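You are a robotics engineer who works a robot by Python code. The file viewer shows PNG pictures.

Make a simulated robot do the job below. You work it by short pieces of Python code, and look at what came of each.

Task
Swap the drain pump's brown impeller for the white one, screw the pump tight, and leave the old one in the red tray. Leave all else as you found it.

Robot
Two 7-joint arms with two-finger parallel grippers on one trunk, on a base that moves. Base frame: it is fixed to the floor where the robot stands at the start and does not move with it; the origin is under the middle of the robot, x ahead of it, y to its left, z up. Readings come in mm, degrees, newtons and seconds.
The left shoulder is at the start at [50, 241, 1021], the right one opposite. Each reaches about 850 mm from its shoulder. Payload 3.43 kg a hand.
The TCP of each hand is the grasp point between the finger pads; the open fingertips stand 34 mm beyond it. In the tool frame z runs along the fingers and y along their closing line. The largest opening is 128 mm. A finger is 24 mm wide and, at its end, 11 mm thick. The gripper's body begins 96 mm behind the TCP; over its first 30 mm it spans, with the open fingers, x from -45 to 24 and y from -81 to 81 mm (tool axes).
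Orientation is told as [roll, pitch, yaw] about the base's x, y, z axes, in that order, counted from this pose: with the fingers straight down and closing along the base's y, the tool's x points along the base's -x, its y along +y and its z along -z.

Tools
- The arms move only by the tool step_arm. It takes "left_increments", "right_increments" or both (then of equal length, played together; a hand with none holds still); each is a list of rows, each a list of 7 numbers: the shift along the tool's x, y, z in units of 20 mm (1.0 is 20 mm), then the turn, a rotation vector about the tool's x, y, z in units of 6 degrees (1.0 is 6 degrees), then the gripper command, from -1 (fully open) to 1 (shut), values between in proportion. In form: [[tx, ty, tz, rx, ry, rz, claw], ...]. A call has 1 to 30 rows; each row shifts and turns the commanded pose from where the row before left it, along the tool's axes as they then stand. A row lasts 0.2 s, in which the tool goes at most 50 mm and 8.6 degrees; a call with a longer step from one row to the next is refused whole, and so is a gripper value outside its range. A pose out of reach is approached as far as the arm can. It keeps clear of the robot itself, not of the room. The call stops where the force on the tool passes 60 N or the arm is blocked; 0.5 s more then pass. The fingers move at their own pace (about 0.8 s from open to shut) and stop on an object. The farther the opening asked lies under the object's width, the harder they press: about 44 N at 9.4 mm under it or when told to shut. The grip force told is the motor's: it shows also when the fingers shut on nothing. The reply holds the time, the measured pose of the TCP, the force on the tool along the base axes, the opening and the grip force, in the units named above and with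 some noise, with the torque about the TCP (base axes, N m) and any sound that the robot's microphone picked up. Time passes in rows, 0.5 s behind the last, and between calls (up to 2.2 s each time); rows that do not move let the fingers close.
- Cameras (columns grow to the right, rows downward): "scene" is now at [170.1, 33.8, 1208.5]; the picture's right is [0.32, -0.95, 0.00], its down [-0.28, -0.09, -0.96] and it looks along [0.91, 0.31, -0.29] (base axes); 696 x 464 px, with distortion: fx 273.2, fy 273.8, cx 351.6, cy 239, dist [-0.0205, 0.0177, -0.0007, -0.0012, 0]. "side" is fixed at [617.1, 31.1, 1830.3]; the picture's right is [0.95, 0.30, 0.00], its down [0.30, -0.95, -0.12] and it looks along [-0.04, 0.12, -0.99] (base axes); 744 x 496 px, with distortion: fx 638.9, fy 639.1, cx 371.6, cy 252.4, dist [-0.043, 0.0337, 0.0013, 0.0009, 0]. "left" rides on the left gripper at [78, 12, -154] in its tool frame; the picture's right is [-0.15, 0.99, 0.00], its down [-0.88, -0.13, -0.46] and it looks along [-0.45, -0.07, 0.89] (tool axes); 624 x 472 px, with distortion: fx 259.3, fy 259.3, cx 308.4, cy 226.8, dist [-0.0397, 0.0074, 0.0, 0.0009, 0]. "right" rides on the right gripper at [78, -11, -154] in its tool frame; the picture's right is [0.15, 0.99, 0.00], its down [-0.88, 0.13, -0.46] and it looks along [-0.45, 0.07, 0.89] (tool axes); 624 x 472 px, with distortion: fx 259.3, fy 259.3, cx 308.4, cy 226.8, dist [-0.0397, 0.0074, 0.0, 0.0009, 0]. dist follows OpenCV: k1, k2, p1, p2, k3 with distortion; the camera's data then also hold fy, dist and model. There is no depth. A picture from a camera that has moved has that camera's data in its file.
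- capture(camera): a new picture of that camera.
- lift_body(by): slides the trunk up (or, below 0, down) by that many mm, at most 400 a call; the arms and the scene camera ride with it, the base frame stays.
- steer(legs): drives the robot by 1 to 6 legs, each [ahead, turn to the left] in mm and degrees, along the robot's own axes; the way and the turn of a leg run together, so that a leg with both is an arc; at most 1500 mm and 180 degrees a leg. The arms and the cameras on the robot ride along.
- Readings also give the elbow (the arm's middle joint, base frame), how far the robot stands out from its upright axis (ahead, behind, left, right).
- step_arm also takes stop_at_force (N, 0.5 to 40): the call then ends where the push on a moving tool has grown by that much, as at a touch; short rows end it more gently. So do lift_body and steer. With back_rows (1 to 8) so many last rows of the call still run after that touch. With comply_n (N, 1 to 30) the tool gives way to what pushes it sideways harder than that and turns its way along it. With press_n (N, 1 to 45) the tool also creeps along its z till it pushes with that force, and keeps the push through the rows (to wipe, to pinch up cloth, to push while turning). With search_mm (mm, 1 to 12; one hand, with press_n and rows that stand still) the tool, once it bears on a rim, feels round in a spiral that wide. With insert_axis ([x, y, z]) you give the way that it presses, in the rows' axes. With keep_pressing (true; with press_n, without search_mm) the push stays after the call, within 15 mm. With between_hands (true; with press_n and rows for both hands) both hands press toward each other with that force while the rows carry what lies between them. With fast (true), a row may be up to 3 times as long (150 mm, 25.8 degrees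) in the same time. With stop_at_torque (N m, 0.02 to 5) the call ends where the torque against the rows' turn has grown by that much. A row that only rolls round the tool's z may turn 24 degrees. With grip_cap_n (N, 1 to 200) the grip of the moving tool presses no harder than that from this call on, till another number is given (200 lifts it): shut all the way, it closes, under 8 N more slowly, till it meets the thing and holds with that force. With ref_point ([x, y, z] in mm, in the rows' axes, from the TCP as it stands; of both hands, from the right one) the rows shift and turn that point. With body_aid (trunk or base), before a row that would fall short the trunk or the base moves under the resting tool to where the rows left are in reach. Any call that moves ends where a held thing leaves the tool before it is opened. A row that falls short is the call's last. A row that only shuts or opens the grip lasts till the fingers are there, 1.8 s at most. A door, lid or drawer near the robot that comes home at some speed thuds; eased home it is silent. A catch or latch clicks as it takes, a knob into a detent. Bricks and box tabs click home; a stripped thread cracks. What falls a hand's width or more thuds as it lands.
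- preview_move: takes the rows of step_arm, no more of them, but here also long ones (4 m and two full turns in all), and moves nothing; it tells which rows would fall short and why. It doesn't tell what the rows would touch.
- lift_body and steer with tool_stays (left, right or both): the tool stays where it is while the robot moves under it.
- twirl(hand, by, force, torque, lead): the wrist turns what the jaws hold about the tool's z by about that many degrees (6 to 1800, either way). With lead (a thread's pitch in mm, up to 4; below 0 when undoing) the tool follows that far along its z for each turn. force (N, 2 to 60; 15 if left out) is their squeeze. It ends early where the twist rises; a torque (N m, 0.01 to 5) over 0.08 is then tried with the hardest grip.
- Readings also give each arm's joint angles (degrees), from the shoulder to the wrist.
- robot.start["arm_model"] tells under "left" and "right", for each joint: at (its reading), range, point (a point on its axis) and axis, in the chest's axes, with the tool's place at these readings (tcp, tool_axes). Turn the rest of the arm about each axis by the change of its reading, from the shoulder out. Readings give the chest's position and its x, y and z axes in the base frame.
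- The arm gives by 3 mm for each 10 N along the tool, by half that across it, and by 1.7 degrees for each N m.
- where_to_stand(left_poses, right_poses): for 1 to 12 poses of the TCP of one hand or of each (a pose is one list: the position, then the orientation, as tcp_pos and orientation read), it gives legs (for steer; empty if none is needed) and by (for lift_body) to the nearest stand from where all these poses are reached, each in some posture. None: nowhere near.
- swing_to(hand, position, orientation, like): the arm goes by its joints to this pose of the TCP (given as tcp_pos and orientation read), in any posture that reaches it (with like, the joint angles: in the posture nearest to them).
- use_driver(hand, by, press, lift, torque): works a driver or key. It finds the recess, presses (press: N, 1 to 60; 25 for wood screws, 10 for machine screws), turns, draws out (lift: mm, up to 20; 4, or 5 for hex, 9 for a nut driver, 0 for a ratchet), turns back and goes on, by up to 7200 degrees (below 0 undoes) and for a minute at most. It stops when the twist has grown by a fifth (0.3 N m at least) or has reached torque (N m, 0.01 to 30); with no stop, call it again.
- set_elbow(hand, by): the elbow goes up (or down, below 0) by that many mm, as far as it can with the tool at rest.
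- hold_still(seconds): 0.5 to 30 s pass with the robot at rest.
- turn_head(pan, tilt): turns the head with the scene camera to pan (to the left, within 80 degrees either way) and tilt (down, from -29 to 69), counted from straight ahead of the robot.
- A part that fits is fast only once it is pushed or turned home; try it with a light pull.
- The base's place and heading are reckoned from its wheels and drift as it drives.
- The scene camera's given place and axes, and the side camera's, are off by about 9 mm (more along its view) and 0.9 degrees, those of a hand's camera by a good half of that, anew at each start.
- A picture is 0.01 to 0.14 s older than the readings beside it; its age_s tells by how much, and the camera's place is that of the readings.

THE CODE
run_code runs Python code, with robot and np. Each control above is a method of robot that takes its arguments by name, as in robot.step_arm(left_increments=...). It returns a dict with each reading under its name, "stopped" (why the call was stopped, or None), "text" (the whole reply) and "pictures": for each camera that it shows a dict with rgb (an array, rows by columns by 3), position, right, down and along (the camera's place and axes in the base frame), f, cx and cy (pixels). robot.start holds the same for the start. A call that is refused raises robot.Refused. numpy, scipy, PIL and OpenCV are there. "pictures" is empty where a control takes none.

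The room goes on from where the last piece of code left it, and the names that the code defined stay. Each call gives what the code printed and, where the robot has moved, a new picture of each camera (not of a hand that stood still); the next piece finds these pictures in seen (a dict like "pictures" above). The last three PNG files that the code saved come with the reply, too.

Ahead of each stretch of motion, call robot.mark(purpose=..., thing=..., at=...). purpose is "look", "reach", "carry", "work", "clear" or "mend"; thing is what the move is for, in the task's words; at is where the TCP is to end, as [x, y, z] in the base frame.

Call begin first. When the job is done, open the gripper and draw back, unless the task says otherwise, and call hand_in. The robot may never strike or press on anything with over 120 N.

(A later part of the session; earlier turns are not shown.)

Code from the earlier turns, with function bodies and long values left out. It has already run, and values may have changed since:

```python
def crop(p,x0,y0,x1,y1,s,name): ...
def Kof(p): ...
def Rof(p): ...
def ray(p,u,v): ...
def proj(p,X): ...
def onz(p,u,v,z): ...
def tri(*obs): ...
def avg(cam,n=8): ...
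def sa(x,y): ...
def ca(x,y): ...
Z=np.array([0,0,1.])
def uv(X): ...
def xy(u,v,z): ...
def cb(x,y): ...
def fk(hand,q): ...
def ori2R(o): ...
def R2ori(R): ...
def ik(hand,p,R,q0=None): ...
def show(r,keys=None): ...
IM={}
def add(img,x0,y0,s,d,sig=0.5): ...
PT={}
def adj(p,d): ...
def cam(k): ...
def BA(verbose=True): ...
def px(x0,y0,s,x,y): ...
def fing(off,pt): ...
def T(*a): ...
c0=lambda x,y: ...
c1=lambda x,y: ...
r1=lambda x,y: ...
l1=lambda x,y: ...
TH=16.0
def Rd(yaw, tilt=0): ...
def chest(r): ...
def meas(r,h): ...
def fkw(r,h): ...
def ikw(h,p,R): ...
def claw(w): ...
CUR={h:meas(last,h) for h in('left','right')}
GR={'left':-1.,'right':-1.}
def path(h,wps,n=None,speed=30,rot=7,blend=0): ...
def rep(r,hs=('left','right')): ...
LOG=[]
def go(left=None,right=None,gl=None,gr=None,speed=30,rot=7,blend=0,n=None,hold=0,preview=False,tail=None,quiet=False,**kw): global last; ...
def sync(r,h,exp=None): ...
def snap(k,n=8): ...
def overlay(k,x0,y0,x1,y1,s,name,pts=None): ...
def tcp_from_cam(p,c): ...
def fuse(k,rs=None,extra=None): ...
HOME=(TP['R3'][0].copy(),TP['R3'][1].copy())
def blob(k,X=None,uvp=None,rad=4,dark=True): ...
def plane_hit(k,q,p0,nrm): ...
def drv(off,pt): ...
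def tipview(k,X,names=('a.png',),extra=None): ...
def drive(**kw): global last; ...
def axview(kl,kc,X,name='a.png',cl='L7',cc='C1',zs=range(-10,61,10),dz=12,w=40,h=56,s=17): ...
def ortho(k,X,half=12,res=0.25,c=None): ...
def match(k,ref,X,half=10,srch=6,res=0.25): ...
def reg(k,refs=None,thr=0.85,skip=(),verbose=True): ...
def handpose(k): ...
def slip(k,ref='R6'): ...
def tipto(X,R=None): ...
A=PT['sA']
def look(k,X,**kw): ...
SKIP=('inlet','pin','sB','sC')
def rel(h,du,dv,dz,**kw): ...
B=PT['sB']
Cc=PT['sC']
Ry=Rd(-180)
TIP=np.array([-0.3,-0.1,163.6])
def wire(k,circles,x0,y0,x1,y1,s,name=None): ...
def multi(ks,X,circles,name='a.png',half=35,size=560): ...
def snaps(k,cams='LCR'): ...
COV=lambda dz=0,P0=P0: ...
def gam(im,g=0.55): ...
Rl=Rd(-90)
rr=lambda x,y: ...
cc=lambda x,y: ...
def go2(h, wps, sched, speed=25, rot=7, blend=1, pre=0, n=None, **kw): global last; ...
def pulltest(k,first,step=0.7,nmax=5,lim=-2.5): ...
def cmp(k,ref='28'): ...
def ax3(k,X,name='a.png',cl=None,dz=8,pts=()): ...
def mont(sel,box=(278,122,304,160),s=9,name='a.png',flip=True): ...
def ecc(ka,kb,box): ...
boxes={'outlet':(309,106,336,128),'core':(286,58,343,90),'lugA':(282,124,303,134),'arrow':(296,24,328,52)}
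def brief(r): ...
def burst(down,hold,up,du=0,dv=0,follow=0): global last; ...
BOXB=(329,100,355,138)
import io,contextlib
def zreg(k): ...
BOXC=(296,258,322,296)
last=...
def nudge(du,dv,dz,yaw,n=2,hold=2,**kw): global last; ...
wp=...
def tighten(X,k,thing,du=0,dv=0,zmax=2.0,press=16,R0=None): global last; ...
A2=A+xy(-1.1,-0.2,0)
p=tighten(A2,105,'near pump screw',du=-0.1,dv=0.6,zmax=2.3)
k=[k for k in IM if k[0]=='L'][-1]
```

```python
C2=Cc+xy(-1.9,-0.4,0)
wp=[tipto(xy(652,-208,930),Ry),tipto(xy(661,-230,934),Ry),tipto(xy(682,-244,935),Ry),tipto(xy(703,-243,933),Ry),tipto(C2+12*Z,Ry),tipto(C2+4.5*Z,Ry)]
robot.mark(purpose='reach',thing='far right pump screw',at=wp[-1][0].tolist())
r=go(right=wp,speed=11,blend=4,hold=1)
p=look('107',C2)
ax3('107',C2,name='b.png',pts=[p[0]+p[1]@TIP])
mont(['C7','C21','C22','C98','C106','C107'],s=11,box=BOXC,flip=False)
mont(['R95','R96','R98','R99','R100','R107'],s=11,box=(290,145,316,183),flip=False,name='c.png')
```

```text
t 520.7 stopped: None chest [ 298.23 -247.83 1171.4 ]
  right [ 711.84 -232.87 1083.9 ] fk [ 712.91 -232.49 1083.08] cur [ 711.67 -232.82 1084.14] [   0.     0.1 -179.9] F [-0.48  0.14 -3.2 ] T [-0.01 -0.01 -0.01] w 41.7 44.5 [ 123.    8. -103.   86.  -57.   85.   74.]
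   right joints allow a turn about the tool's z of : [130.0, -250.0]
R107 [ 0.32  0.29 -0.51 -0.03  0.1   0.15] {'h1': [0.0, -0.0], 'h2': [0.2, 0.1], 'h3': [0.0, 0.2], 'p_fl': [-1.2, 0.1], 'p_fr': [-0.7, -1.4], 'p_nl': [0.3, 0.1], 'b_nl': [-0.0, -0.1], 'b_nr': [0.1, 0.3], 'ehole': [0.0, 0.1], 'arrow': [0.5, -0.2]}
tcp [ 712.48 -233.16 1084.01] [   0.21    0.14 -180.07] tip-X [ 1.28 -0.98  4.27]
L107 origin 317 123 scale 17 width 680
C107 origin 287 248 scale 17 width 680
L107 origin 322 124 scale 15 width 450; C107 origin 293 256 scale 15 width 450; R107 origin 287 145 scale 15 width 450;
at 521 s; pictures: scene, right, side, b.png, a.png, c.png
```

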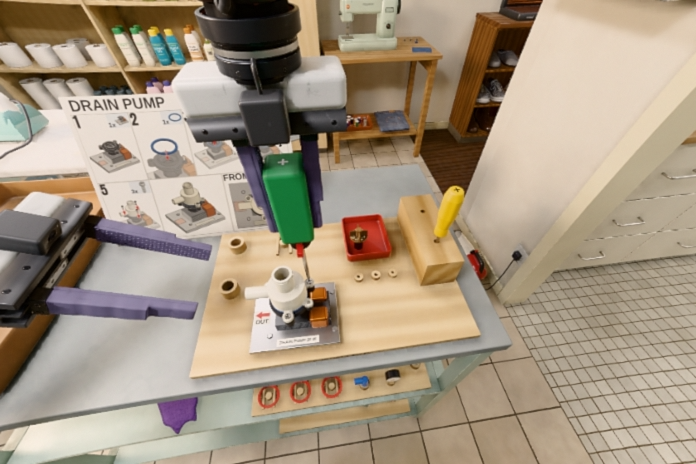

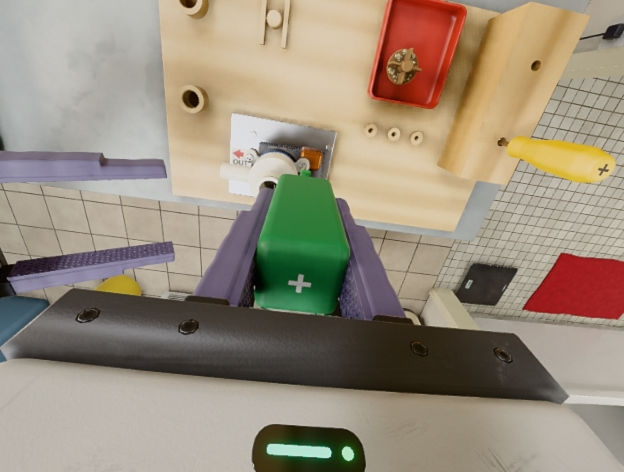

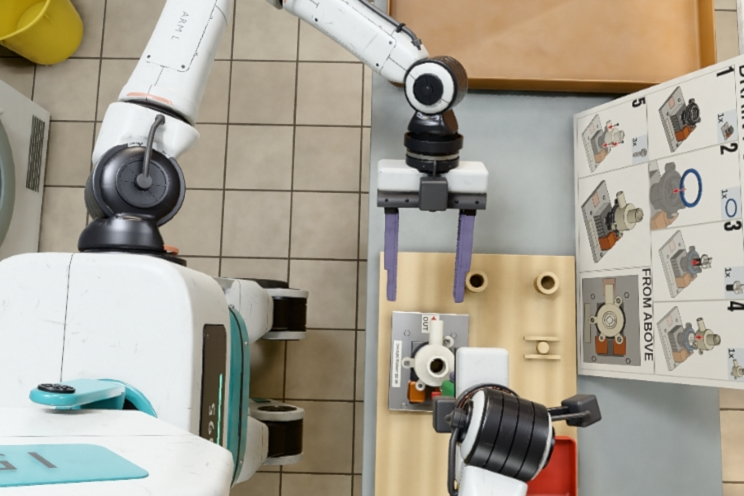

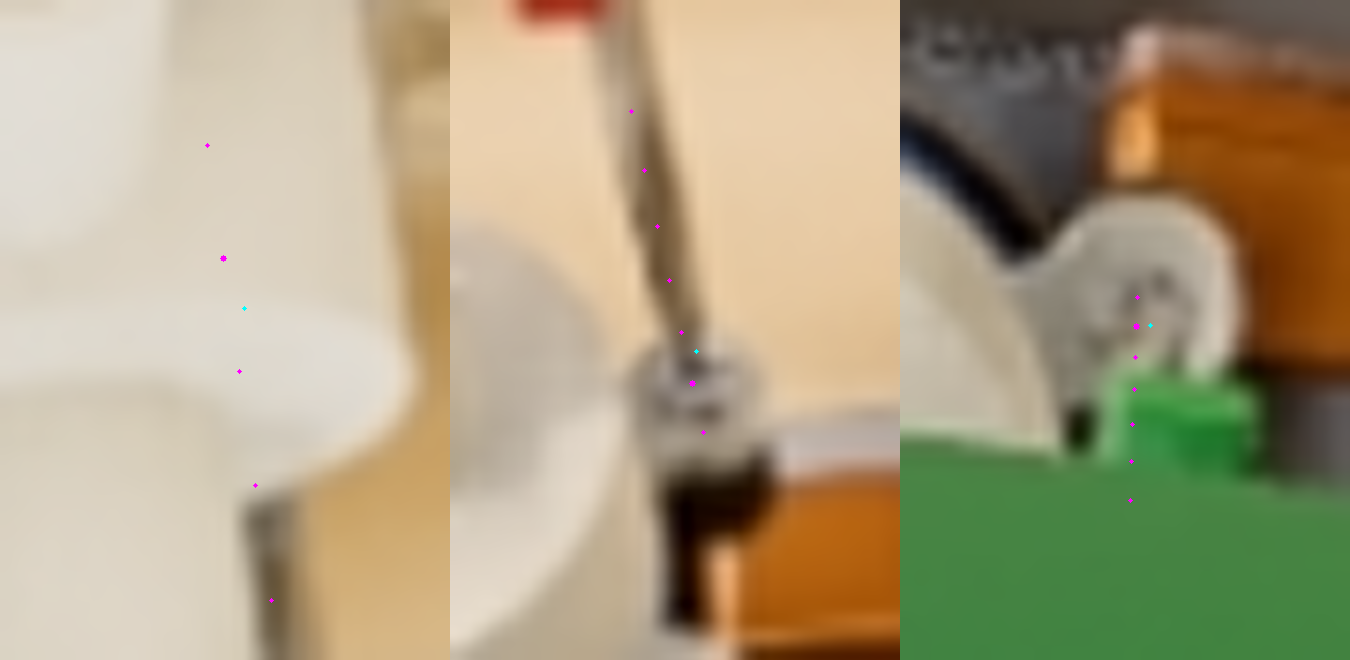

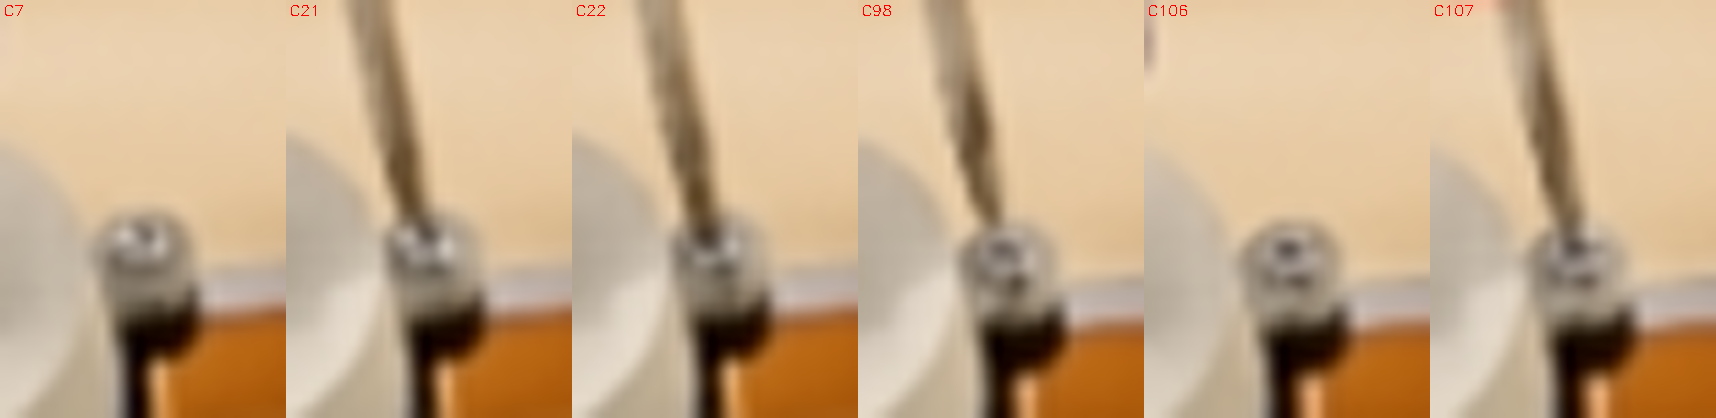

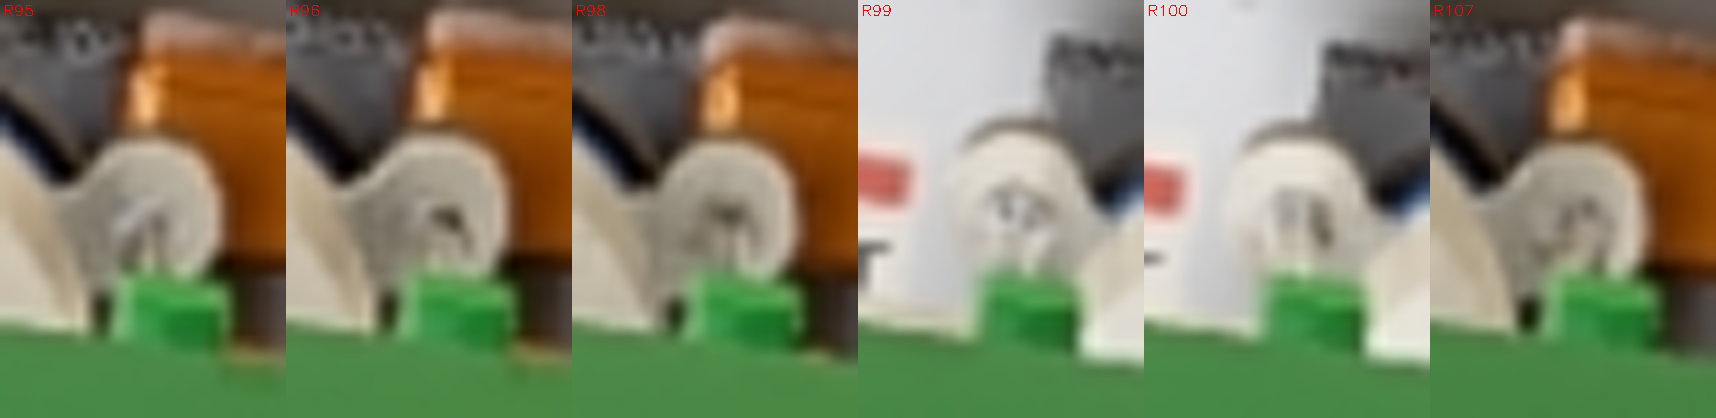

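```python
CUR['right']=(p[0].copy(),Ry)
C2=Cc+xy(-1.5,-0.5,0)
p=tighten(C2,108,'far right pump screw',du=-0.4,dv=0.2,zmax=0.6)
k=[k for k in IM if k[0]=='L'][-1]
print(k,{n:ecc('L106',k,b) for n,b in boxes.items()})
mont(['C7','C22','C106','C107','C108','C'+k[1:]],s=11,box=BOXC,flip=False)
mont(['L7','L106',k],box=(275,70,370,190),s=6,name='b.png')
```

```text
522.4 stopped in row 6 (right hand): the force on the tool changed by as much as was asked; the commanded pose now lies on the row's line, as far along as the tool got [ 712.52 -230.25 1079.3 ] fk [ 712.39 -231.81 1078.85] [   0.5   -0.3 -180. ] F [-0.26  0.18 -3.2 ] T [-0.09  0.16 -0.03] None
R108 [ 0.28  0.39  0.04 -0.07  0.02  0.07] {'h1': [0.0, 0.0], 'h2': [0.1, 0.1], 'h3': [0.2, -0.1], 'p_fl': [-1.4, -0.1], 'p_fr': [-0.7, -1.3], 'p_nl': [0.8, 0.3], 'b_nl': [-0.1, -0.0], 'b_nr': [0.1, 0.2], 'ehole': [-0.1, 0.2], 'arrow': [0.6, -0.1]}
tcp [ 712.36 -231.78 1079.44] [   0.48   -0.37 -180.04] tip-X [-0.7  -0.25 -0.29]
L108 origin 318 123 scale 17 width 680
C108 origin 287 248 scale 17 width 680
523.2 None [ 710.74 -231.29 1078.3 ] fk [ 712.21 -232.01 1078.81] [   0.3   -0.1 -179.8] F [-0.23 -0.77 12.5 ] T [-0.21  0.14  0.18] None
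523.8 None [ 710.46 -231.21 1078.3 ] fk [ 712.51 -232.45 1078.83] [   0.4    0.  -178.7] F [-0.37 -1.25 11.4 ] T [-0.26  0.14  0.68] click
525.1 None [ 711.36 -231.68 1085.1 ] fk [ 712.44 -231.85 1086.17] [   0.1   -0.1 -178.2] F [ 0.05  0.51 -2.9 ] T [-0.01  0.04 -0.01] None
R109 [ 1.22  0.59 -0.18 -0.06  0.09  0.07] {'h1': [0.3, -0.0], 'h2': [0.3, 0.1], 'h3': [0.0, 0.0], 'p_fl': [-1.3, 0.0], 'p_fr': [-0.5, -1.4], 'p_nl': [0.2, 0.2], 'b_nl': [-0.1, -0.0], 'b_nr': [0.1, 0.0], 'ehole': [-0.1, 0.3], 'arrow': [0.5, -0.1]}
tcp [ 711.67 -233.33 1086.14] [   0.15    0.   -178.22] tip-X [-0.32 -0.89  6.41]
L109 origin 318 123 scale 17 width 680
C109 origin 287 248 scale 17 width 680
L109 {'outlet': (array([0.  , 0.38]), 0.995), 'core': (array([0.09, 0.18]), 0.998), 'lugA': (array([0.22, 0.13]), 0.999), 'arrow': (array([0.09, 0.21]), 0.996)}
at 525 s; pictures: scene, side, a.png, b.png
```

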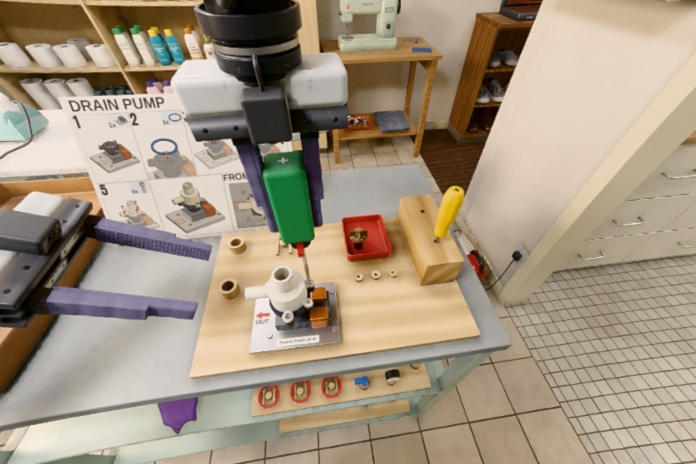

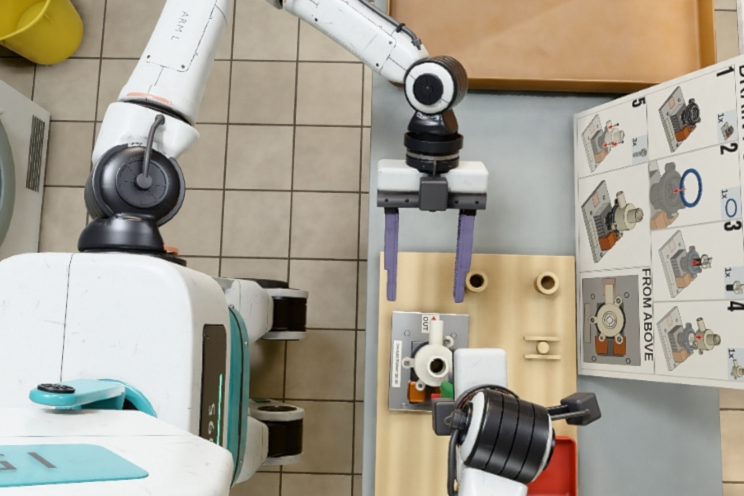

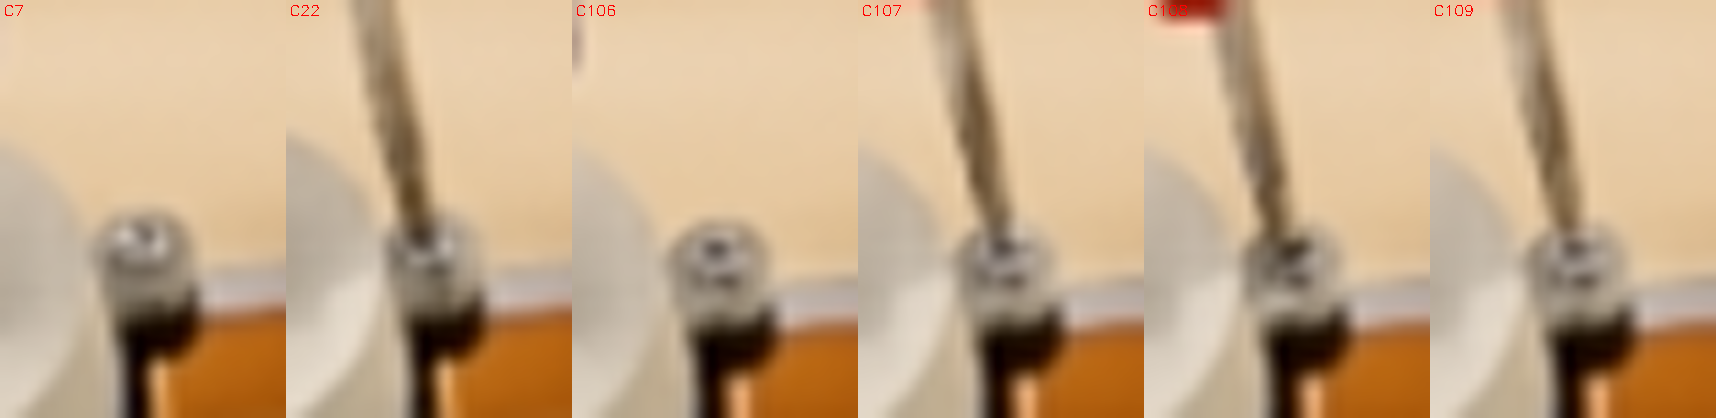

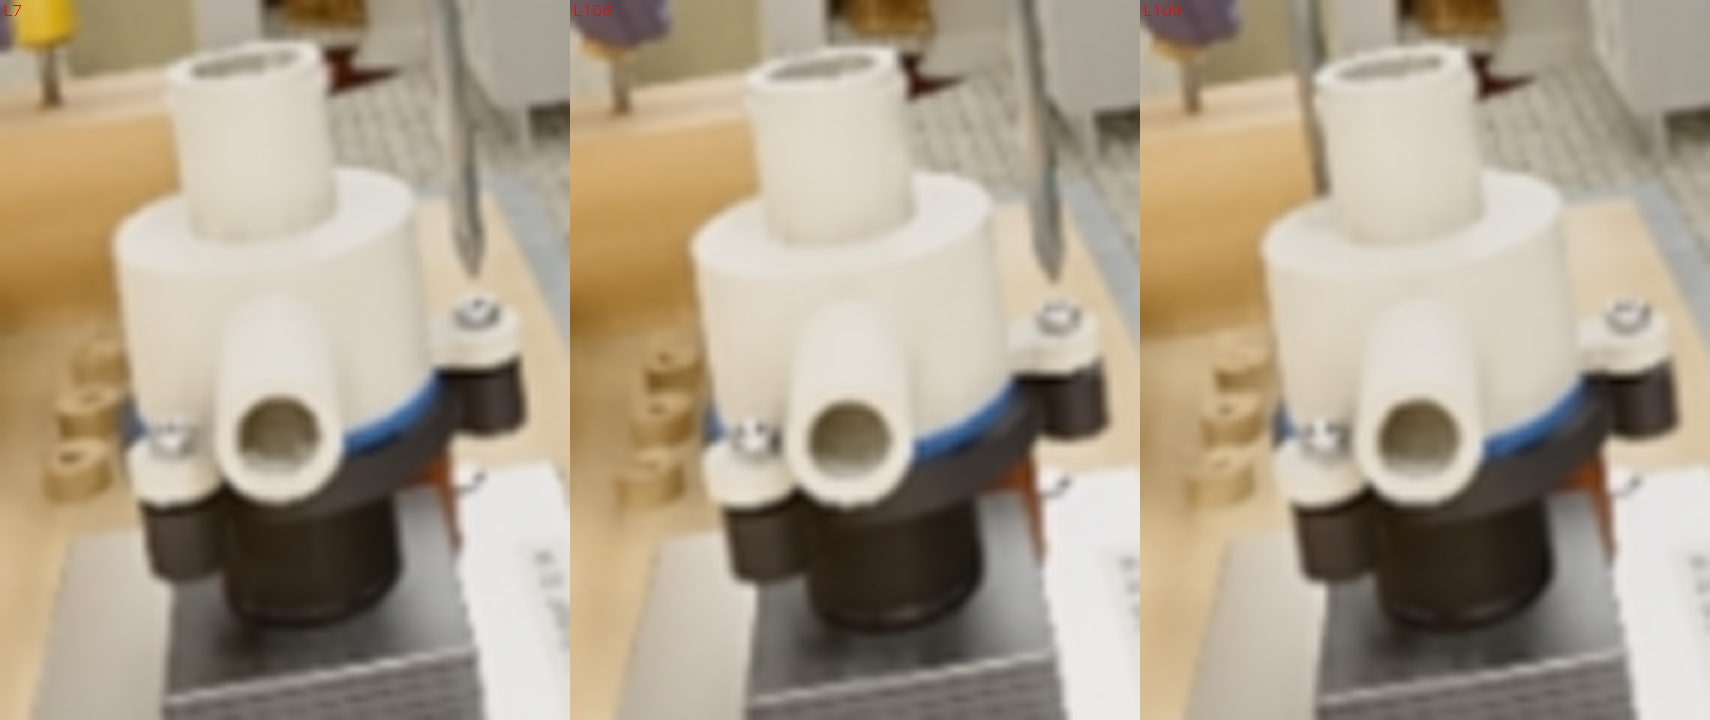

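```python
print(HOME if not isinstance(HOME,tuple) else (uv(HOME[0]),R2ori(HOME[1])-[0,0,TH]), uv(PT['ehole']))
for k in [k for k in IM if k[0]=='R' and int(k[1:])<=5]:
    try: print(k,uv(handpose(k)[0]),R2ori(handpose(k)[1])-[0,0,TH])
    except Exception as e: print(k,e)
H=PT['ehole']
wp=[(xy(719,-244,1108),Rd(-176)),(xy(805,-350,1122),Rd(-135)),(xy(856,-450,1112),Rd(-97)),tipto(H+28*Z,Rl),tipto(H+8*Z,Rl)]
go(right=wp,speed=24,blend=15,preview=True)
robot.mark(purpose='carry',thing='electric driver, back to its stand',at=wp[-1][0].tolist())
r=go(right=wp,speed=22,blend=12,hold=1)
snaps('110','LCRS')
with contextlib.redirect_stdout(io.StringIO()): fuse('R110')
p=reg('R110',skip=SKIP+('impd','p_fl','p_fr','p_nl','p_nr','arrow','ehole')); print(uv(p[0]),uv(p[0]+p[1]@TIP-H))
ax3('110',H,name='b.png',pts=[p[0]+p[1]@TIP])
```

```text
(array([ 858.62, -480.37, 1000.55]), array([ -0.1 ,   0.12, -90.09])) [ 858.57 -478.99  900.76]
R1 [ 642.45 -390.19 1223.34] [ 0.07  0.08 -0.05]
R2 [ 859.31 -481.9  1104.07] [ -0.06   0.16 -90.23]
R3 [ 858.4  -480.52 1000.62] [ -0.11   0.1  -90.12]
R4 [ 859.84 -479.92 1102.1 ] [ -0.11   0.17 -90.03]
R5 [ 658.08 -200.16 1113.86] [   0.11    0.06 -180.01]
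16 every row is in reach
t 529.6 stopped: None chest [ 298.39 -246.94 1173.1 ]
  right [ 859.33 -476.35 1072.  ] fk [ 859.25 -475.86 1071.75] cur [ 858.87 -477.99 1072.25] [  0.   0. -90.] F [ 0.93  0.66 -3.1 ] T [0.   0.04 0.05] w 41.7 43.9 [110.  30. -99.  67. -75.  98. -54.]
   right joints allow a turn about the tool's z of : [230.0, -120.0]
R110 [-0.21  0.4  -0.03 -0.05 -0.03 -0.04] {'b_nr': [-0.0, 0.1]}
[ 859.22 -476.82 1071.64] [0.49 1.8  7.28]
L110 origin 385 146 scale 15 width 450; C110 origin 408 186 scale 15 width 450; R110 origin 287 145 scale 15 width 450;
at 530 s; pictures: scene, right, side, b.png
```

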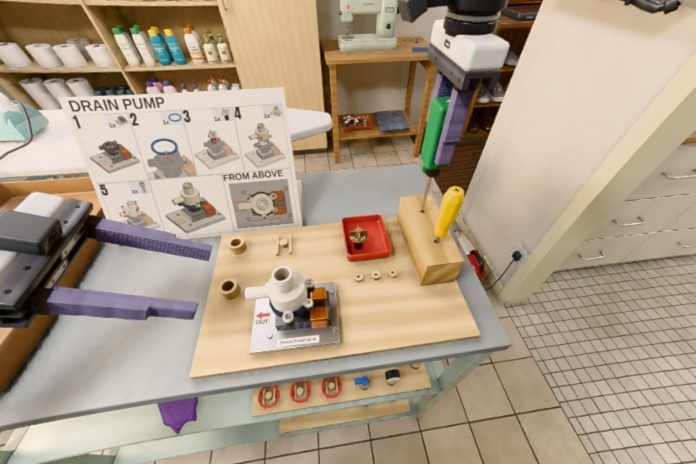

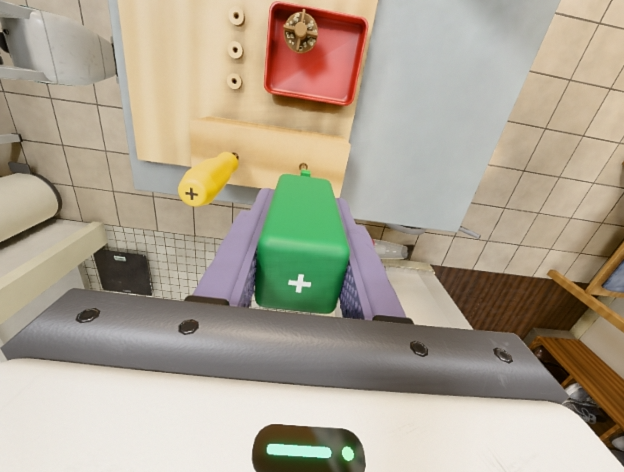

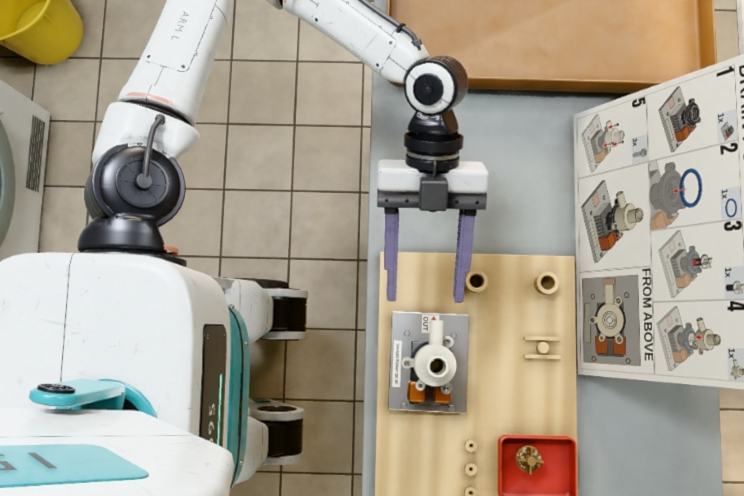

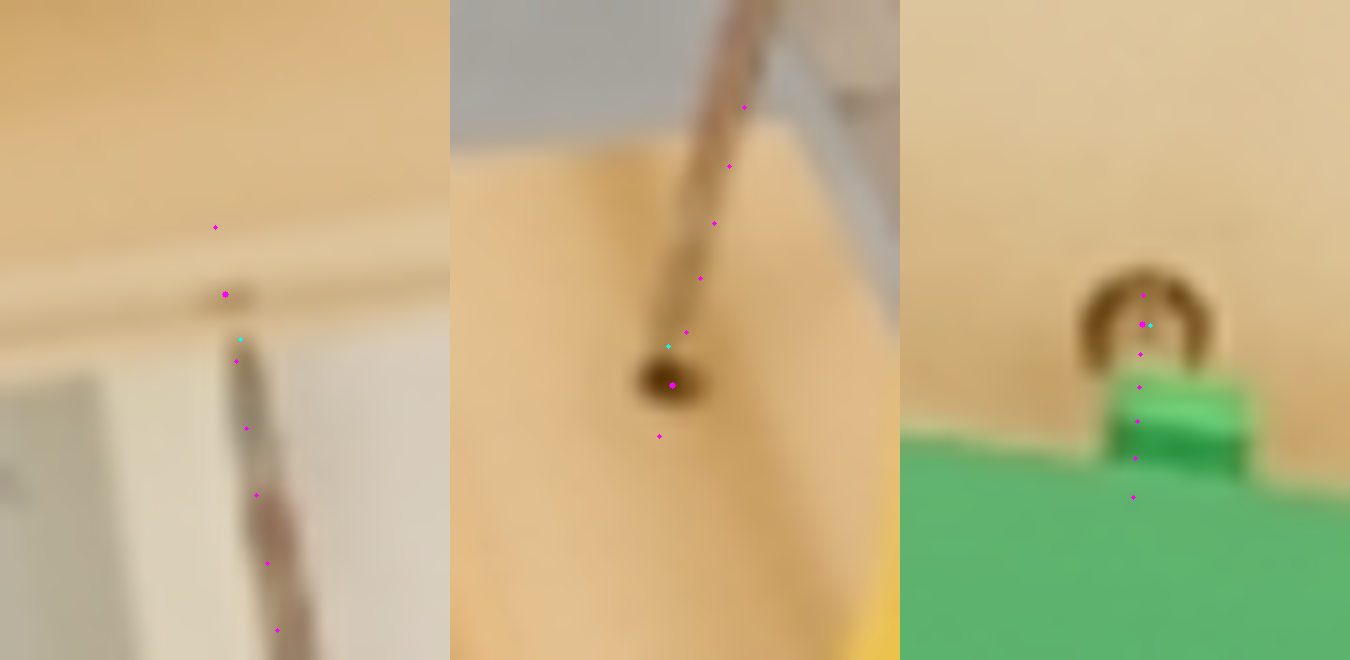

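```python
CUR['right']=(p[0].copy(),Rl); c=p[0]
robot.mark(purpose='carry',thing='electric driver, into its hole',at=HOME[0].tolist())
r=go(right=[(c+xy(-0.3,-1.8,-6),Rl),(c+xy(-0.3,-2.0,-66),Rl)],speed=5,stop_at_force=5,tail=[xy(0,0,-2)]*2+[xy(0,0,-1.2)]*4)
snaps('111','LCR')
mont(['C3','C111'] if 'C3' in IM else ['C111'],box=(390,90,500,250),s=5,flip=False)
mont(['R3','R111'],box=(200,120,400,330),s=3,flip=False,name='b.png')
```

```text
t 531.3 stopped: stopped in row 6 (right hand): the force on the tool changed by as much as was asked; the commanded pose now lies on the row's line, as far along as the tool got chest [ 298.29 -246.91 1173.  ]
  right [ 858.01 -476.9  1054.8 ] fk [ 859.22 -477.32 1055.87] cur [ 858.01 -476.9  1054.8 ] [  0.   -0.2 -90. ] F [ 0.27 -0.5  -3.6 ] T [-0.05  0.01 -0.02] w 41.7 44.2 [108.  31. -99.  68. -76.  96. -54.]
   right joints allow a turn about the tool's z of : [230.0, -120.0]
   stopped in row 6 (right hand) : the force on the tool changed by as much as was asked; the commanded pose now lies on the row's line, as far along as the tool got
at 531 s; pictures: scene, right, side, a.png, b.png
```

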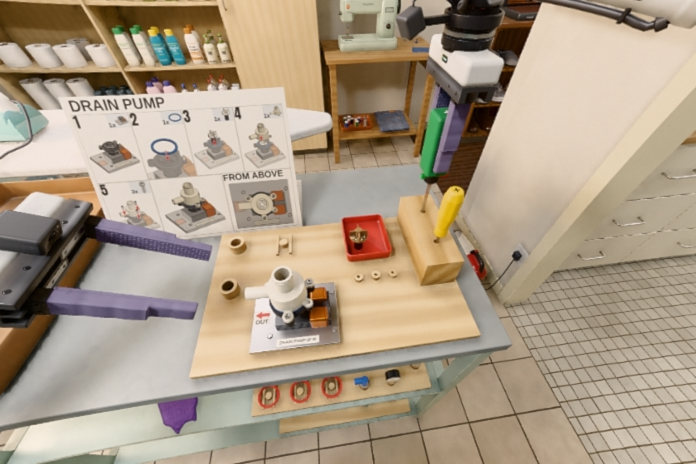

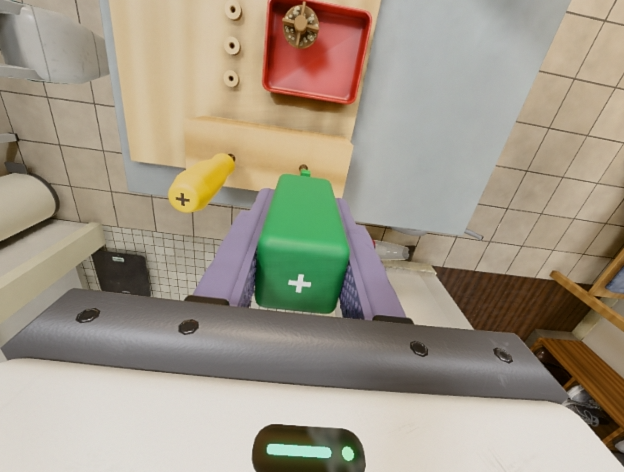

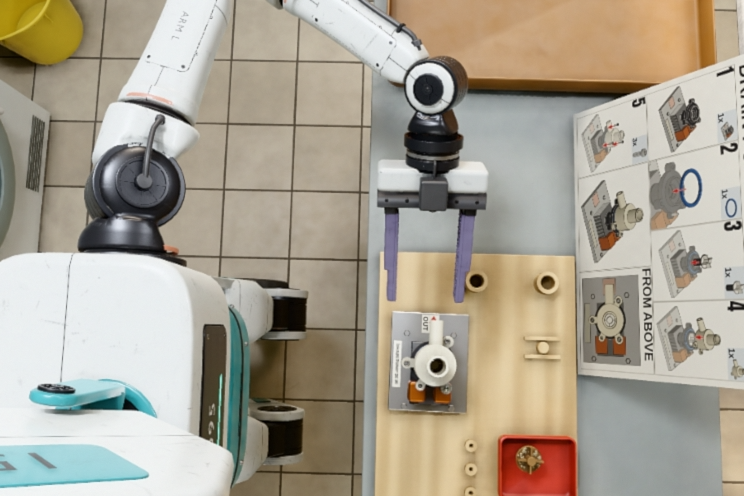

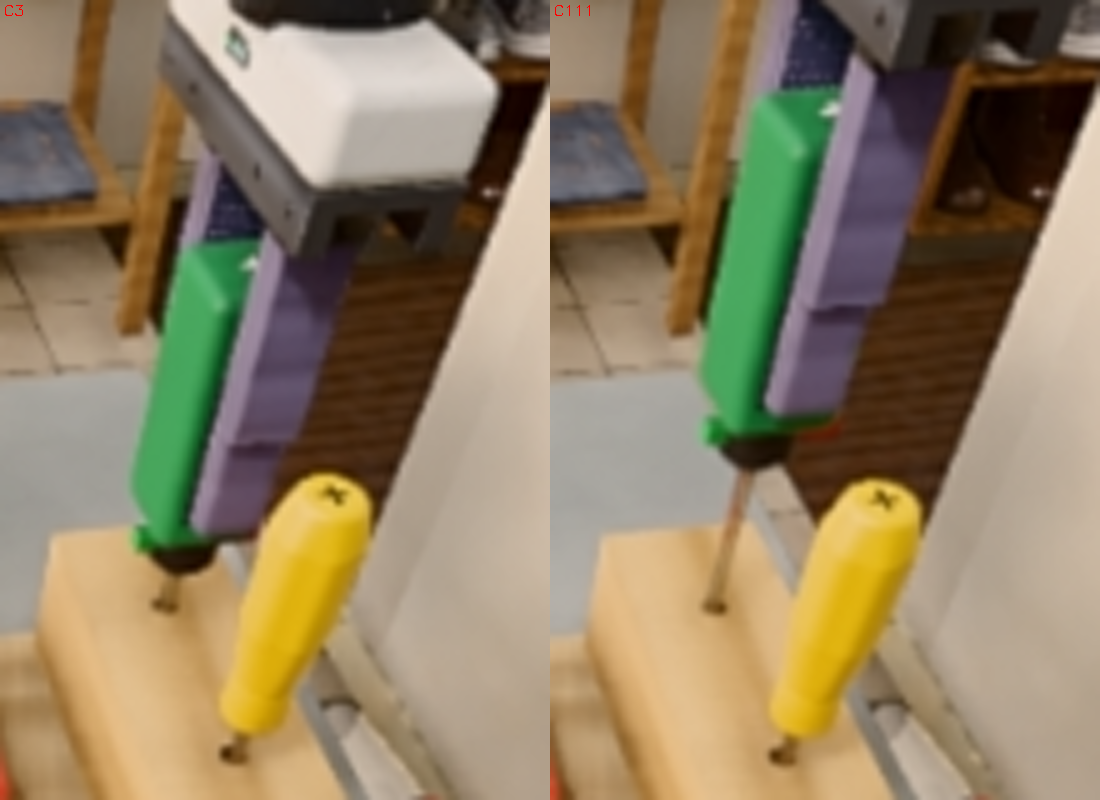

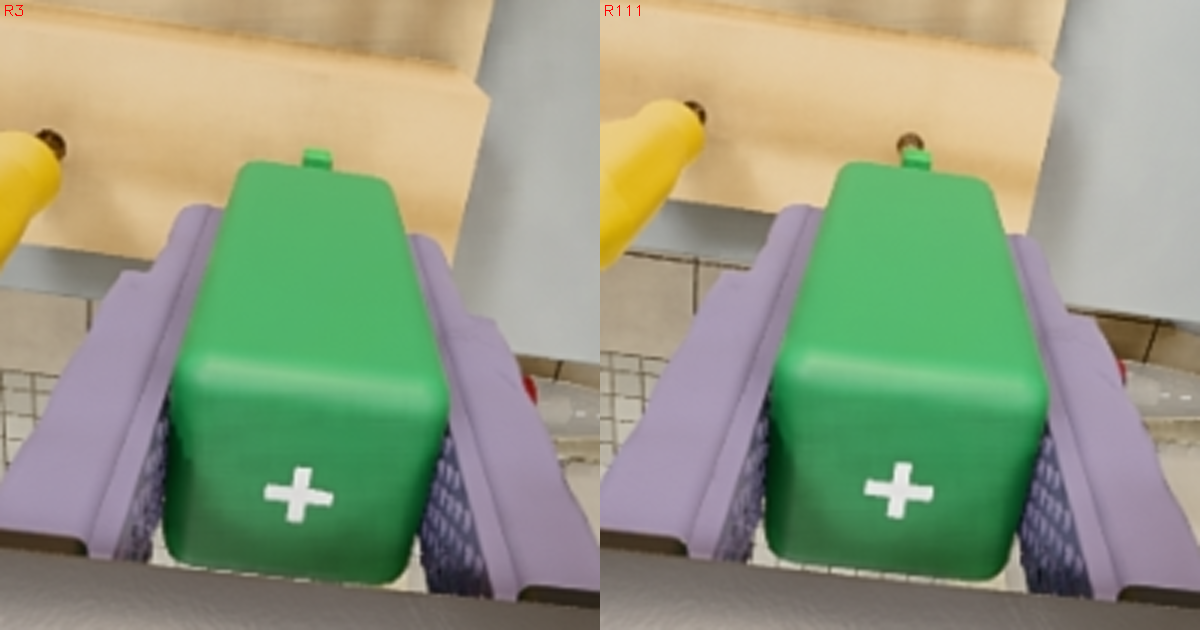

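```python
CUR['right']=(xy(858.6,-477.1,1055.2),Rl); c=CUR['right'][0]
robot.mark(purpose='carry',thing='electric driver, into its hole',at=HOME[0].tolist())
st=[xy(0,-1.6,0),xy(0,-0.6,-2.5)]+[xy(0,0,-4.8)]*10+[xy(0,0,-2)]*2+[xy(0,0,-1.2)]*4
r=robot.step_arm(right_increments=[[float(a) for a in Rl.T@s/20]+[0,0,0,1] for s in st],stop_at_force=5); last=r; LOG.append(r); sync(r,'right'); rep(r,['right'])
snaps('112','LCR')
mont(['C3','C112'],box=(390,90,500,250),s=5,flip=False)
mont(['R3','R112'],box=(200,120,400,330),s=3,flip=False,name='b.png')
```

```text
t 535.3 stopped: stopped in row 17 (right hand): the force on the tool changed by as much as was asked; the commanded pose now lies on the row's line, as far along as the tool got chest [ 298.1  -246.85 1173.  ]
  right [ 859.16 -480.06 1000.7 ] fk [ 859.37 -479.52 1002.06] cur [ 859.16 -480.06 1000.7 ] [  0.    0.1 -90. ] F [-0.6   0.08 -2.3 ] T [0.08 0.02 0.01] w 41.7 43.9 [ 103.   33. -100.   72.  -78.   90.  -52.]
   right joints allow a turn about the tool's z of : [230.0, -120.0]
   stopped in row 17 (right hand) : the force on the tool changed by as much as was asked; the commanded pose now lies on the row's line, as far along as the tool got
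at 535 s; pictures: scene, right, side, a.png, b.png
```

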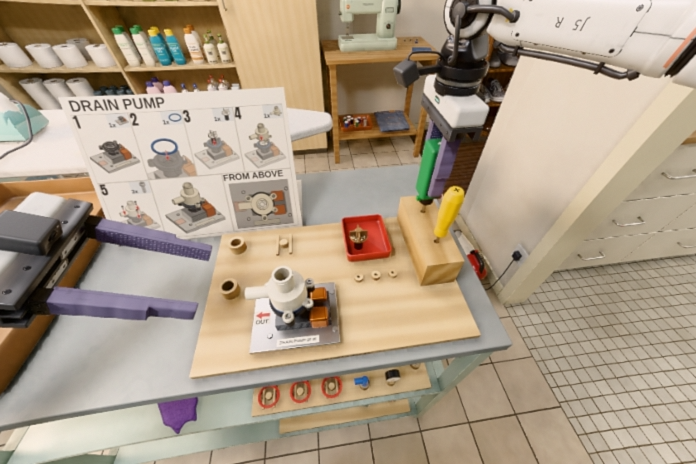

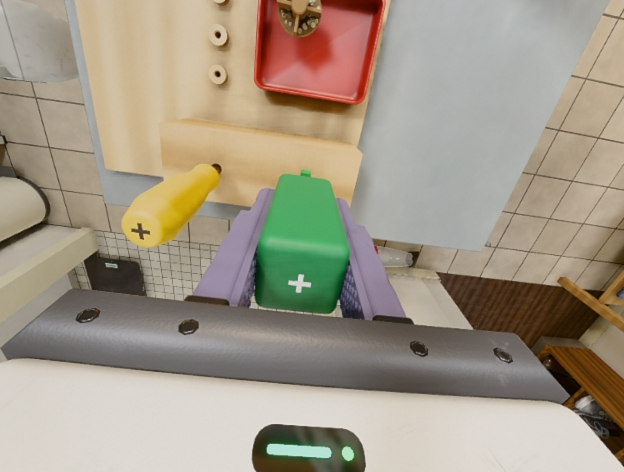

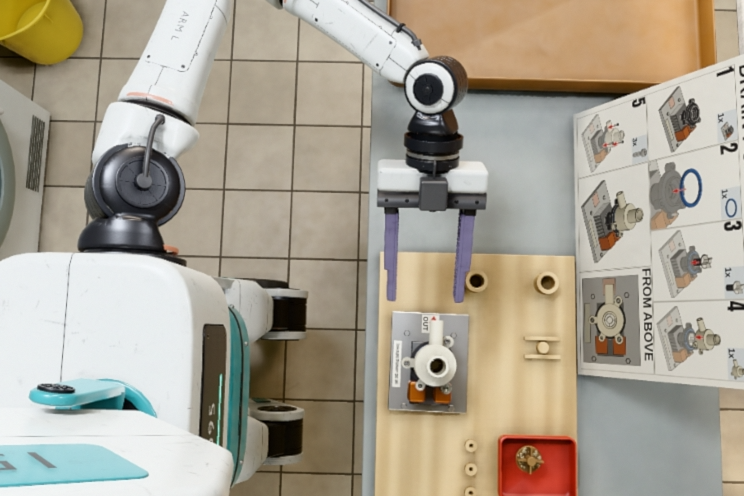

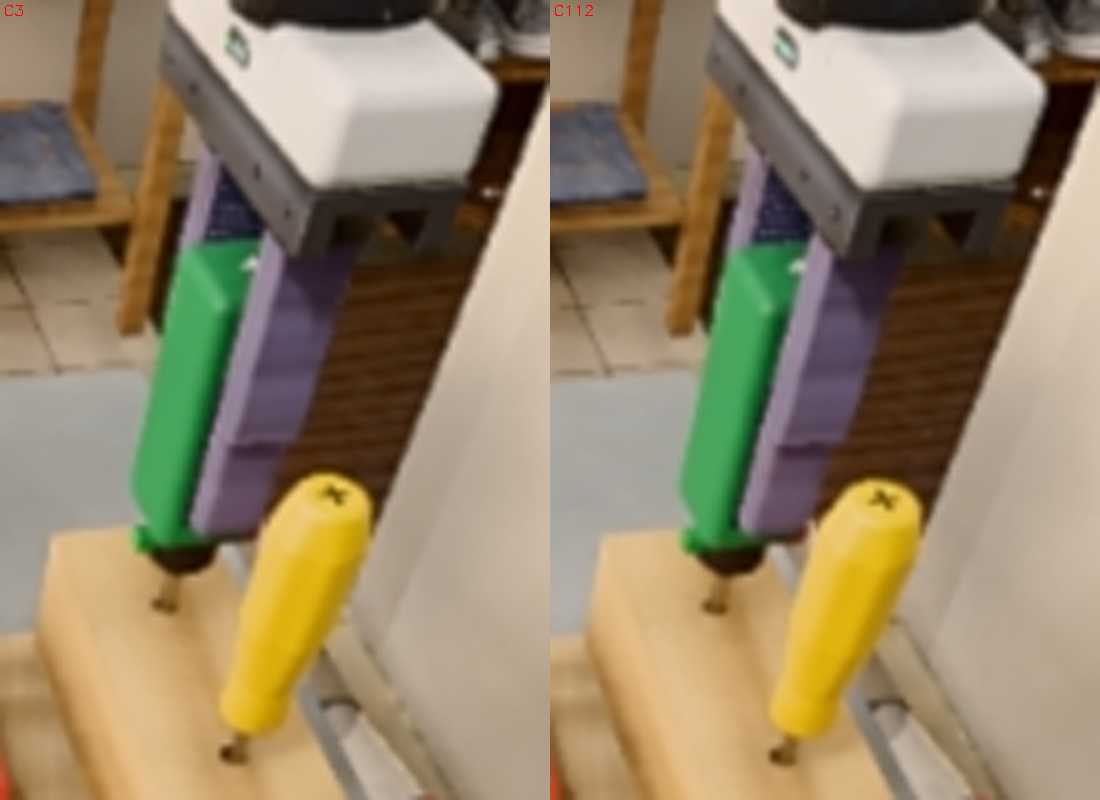

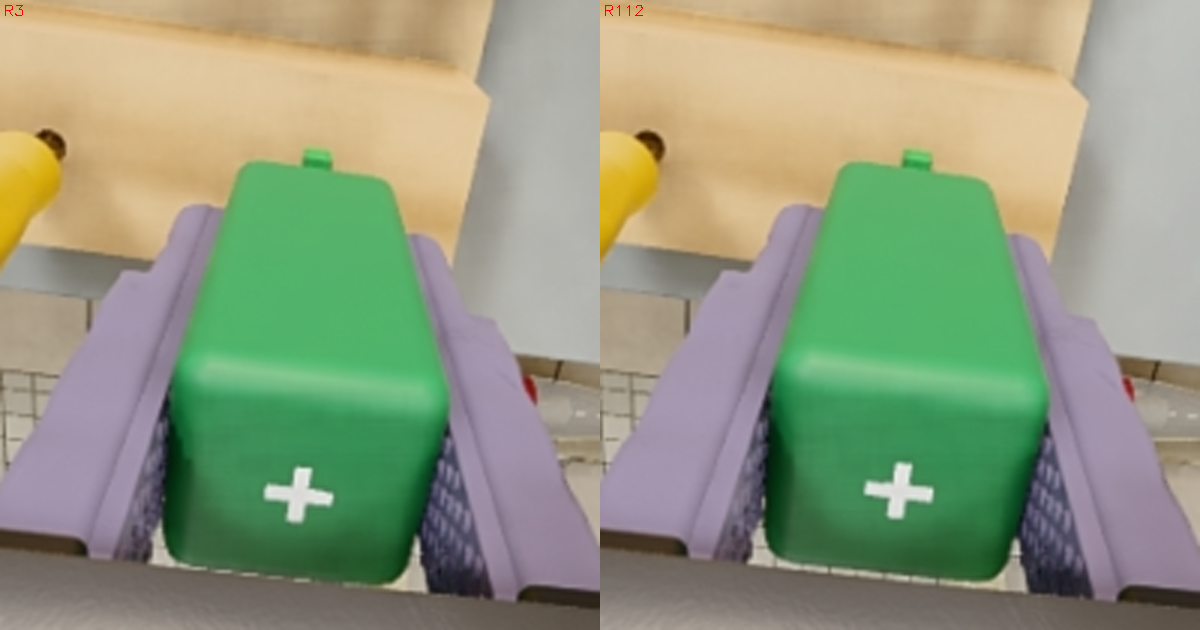

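```python
print(LOG[1]['right_grip_width'],uv(PT['etop']))
robot.mark(purpose='clear',thing='electric driver',at=xy(790,-480,1165).tolist())
g=claw(68)
r=robot.step_arm(right_increments=[[0,0,0,0,0,0,g]]); last=r; LOG.append(r); GR['right']=g; rep(r,['right'])
snaps('113','LCR')
mont(['C2','C113'] if 'C2' in IM else ['C113'],box=(390,90,500,250),s=5,flip=False)
mont(['R112','R113'],box=(200,120,400,330),s=3,flip=False,name='b.png')
```

```text
64.1 [ 858.96 -480.98 1056.49]
t 536.6 stopped: None chest [ 298.1  -246.85 1173.1 ]
  right [ 858.41 -481.19 1001.7 ] fk [ 859.4  -480.33 1002.23] cur [ 859.16 -480.06 1000.7 ] [  0.    0.1 -90. ] F [ 0.49  0.59 -0.7 ] T [-0.02  0.01  0.01] w 67.9 0.1 [ 103.   33. -100.   72.  -78.   90.  -53.]
   left_mean force : [0.01, 0.18, -0.22]
   right_mean force : [-0.14, -0.14, -0.15]
   right joints allow a turn about the tool's z of : [230.0, -120.0]
at 537 s; pictures: scene, right, side, a.png, b.png
```

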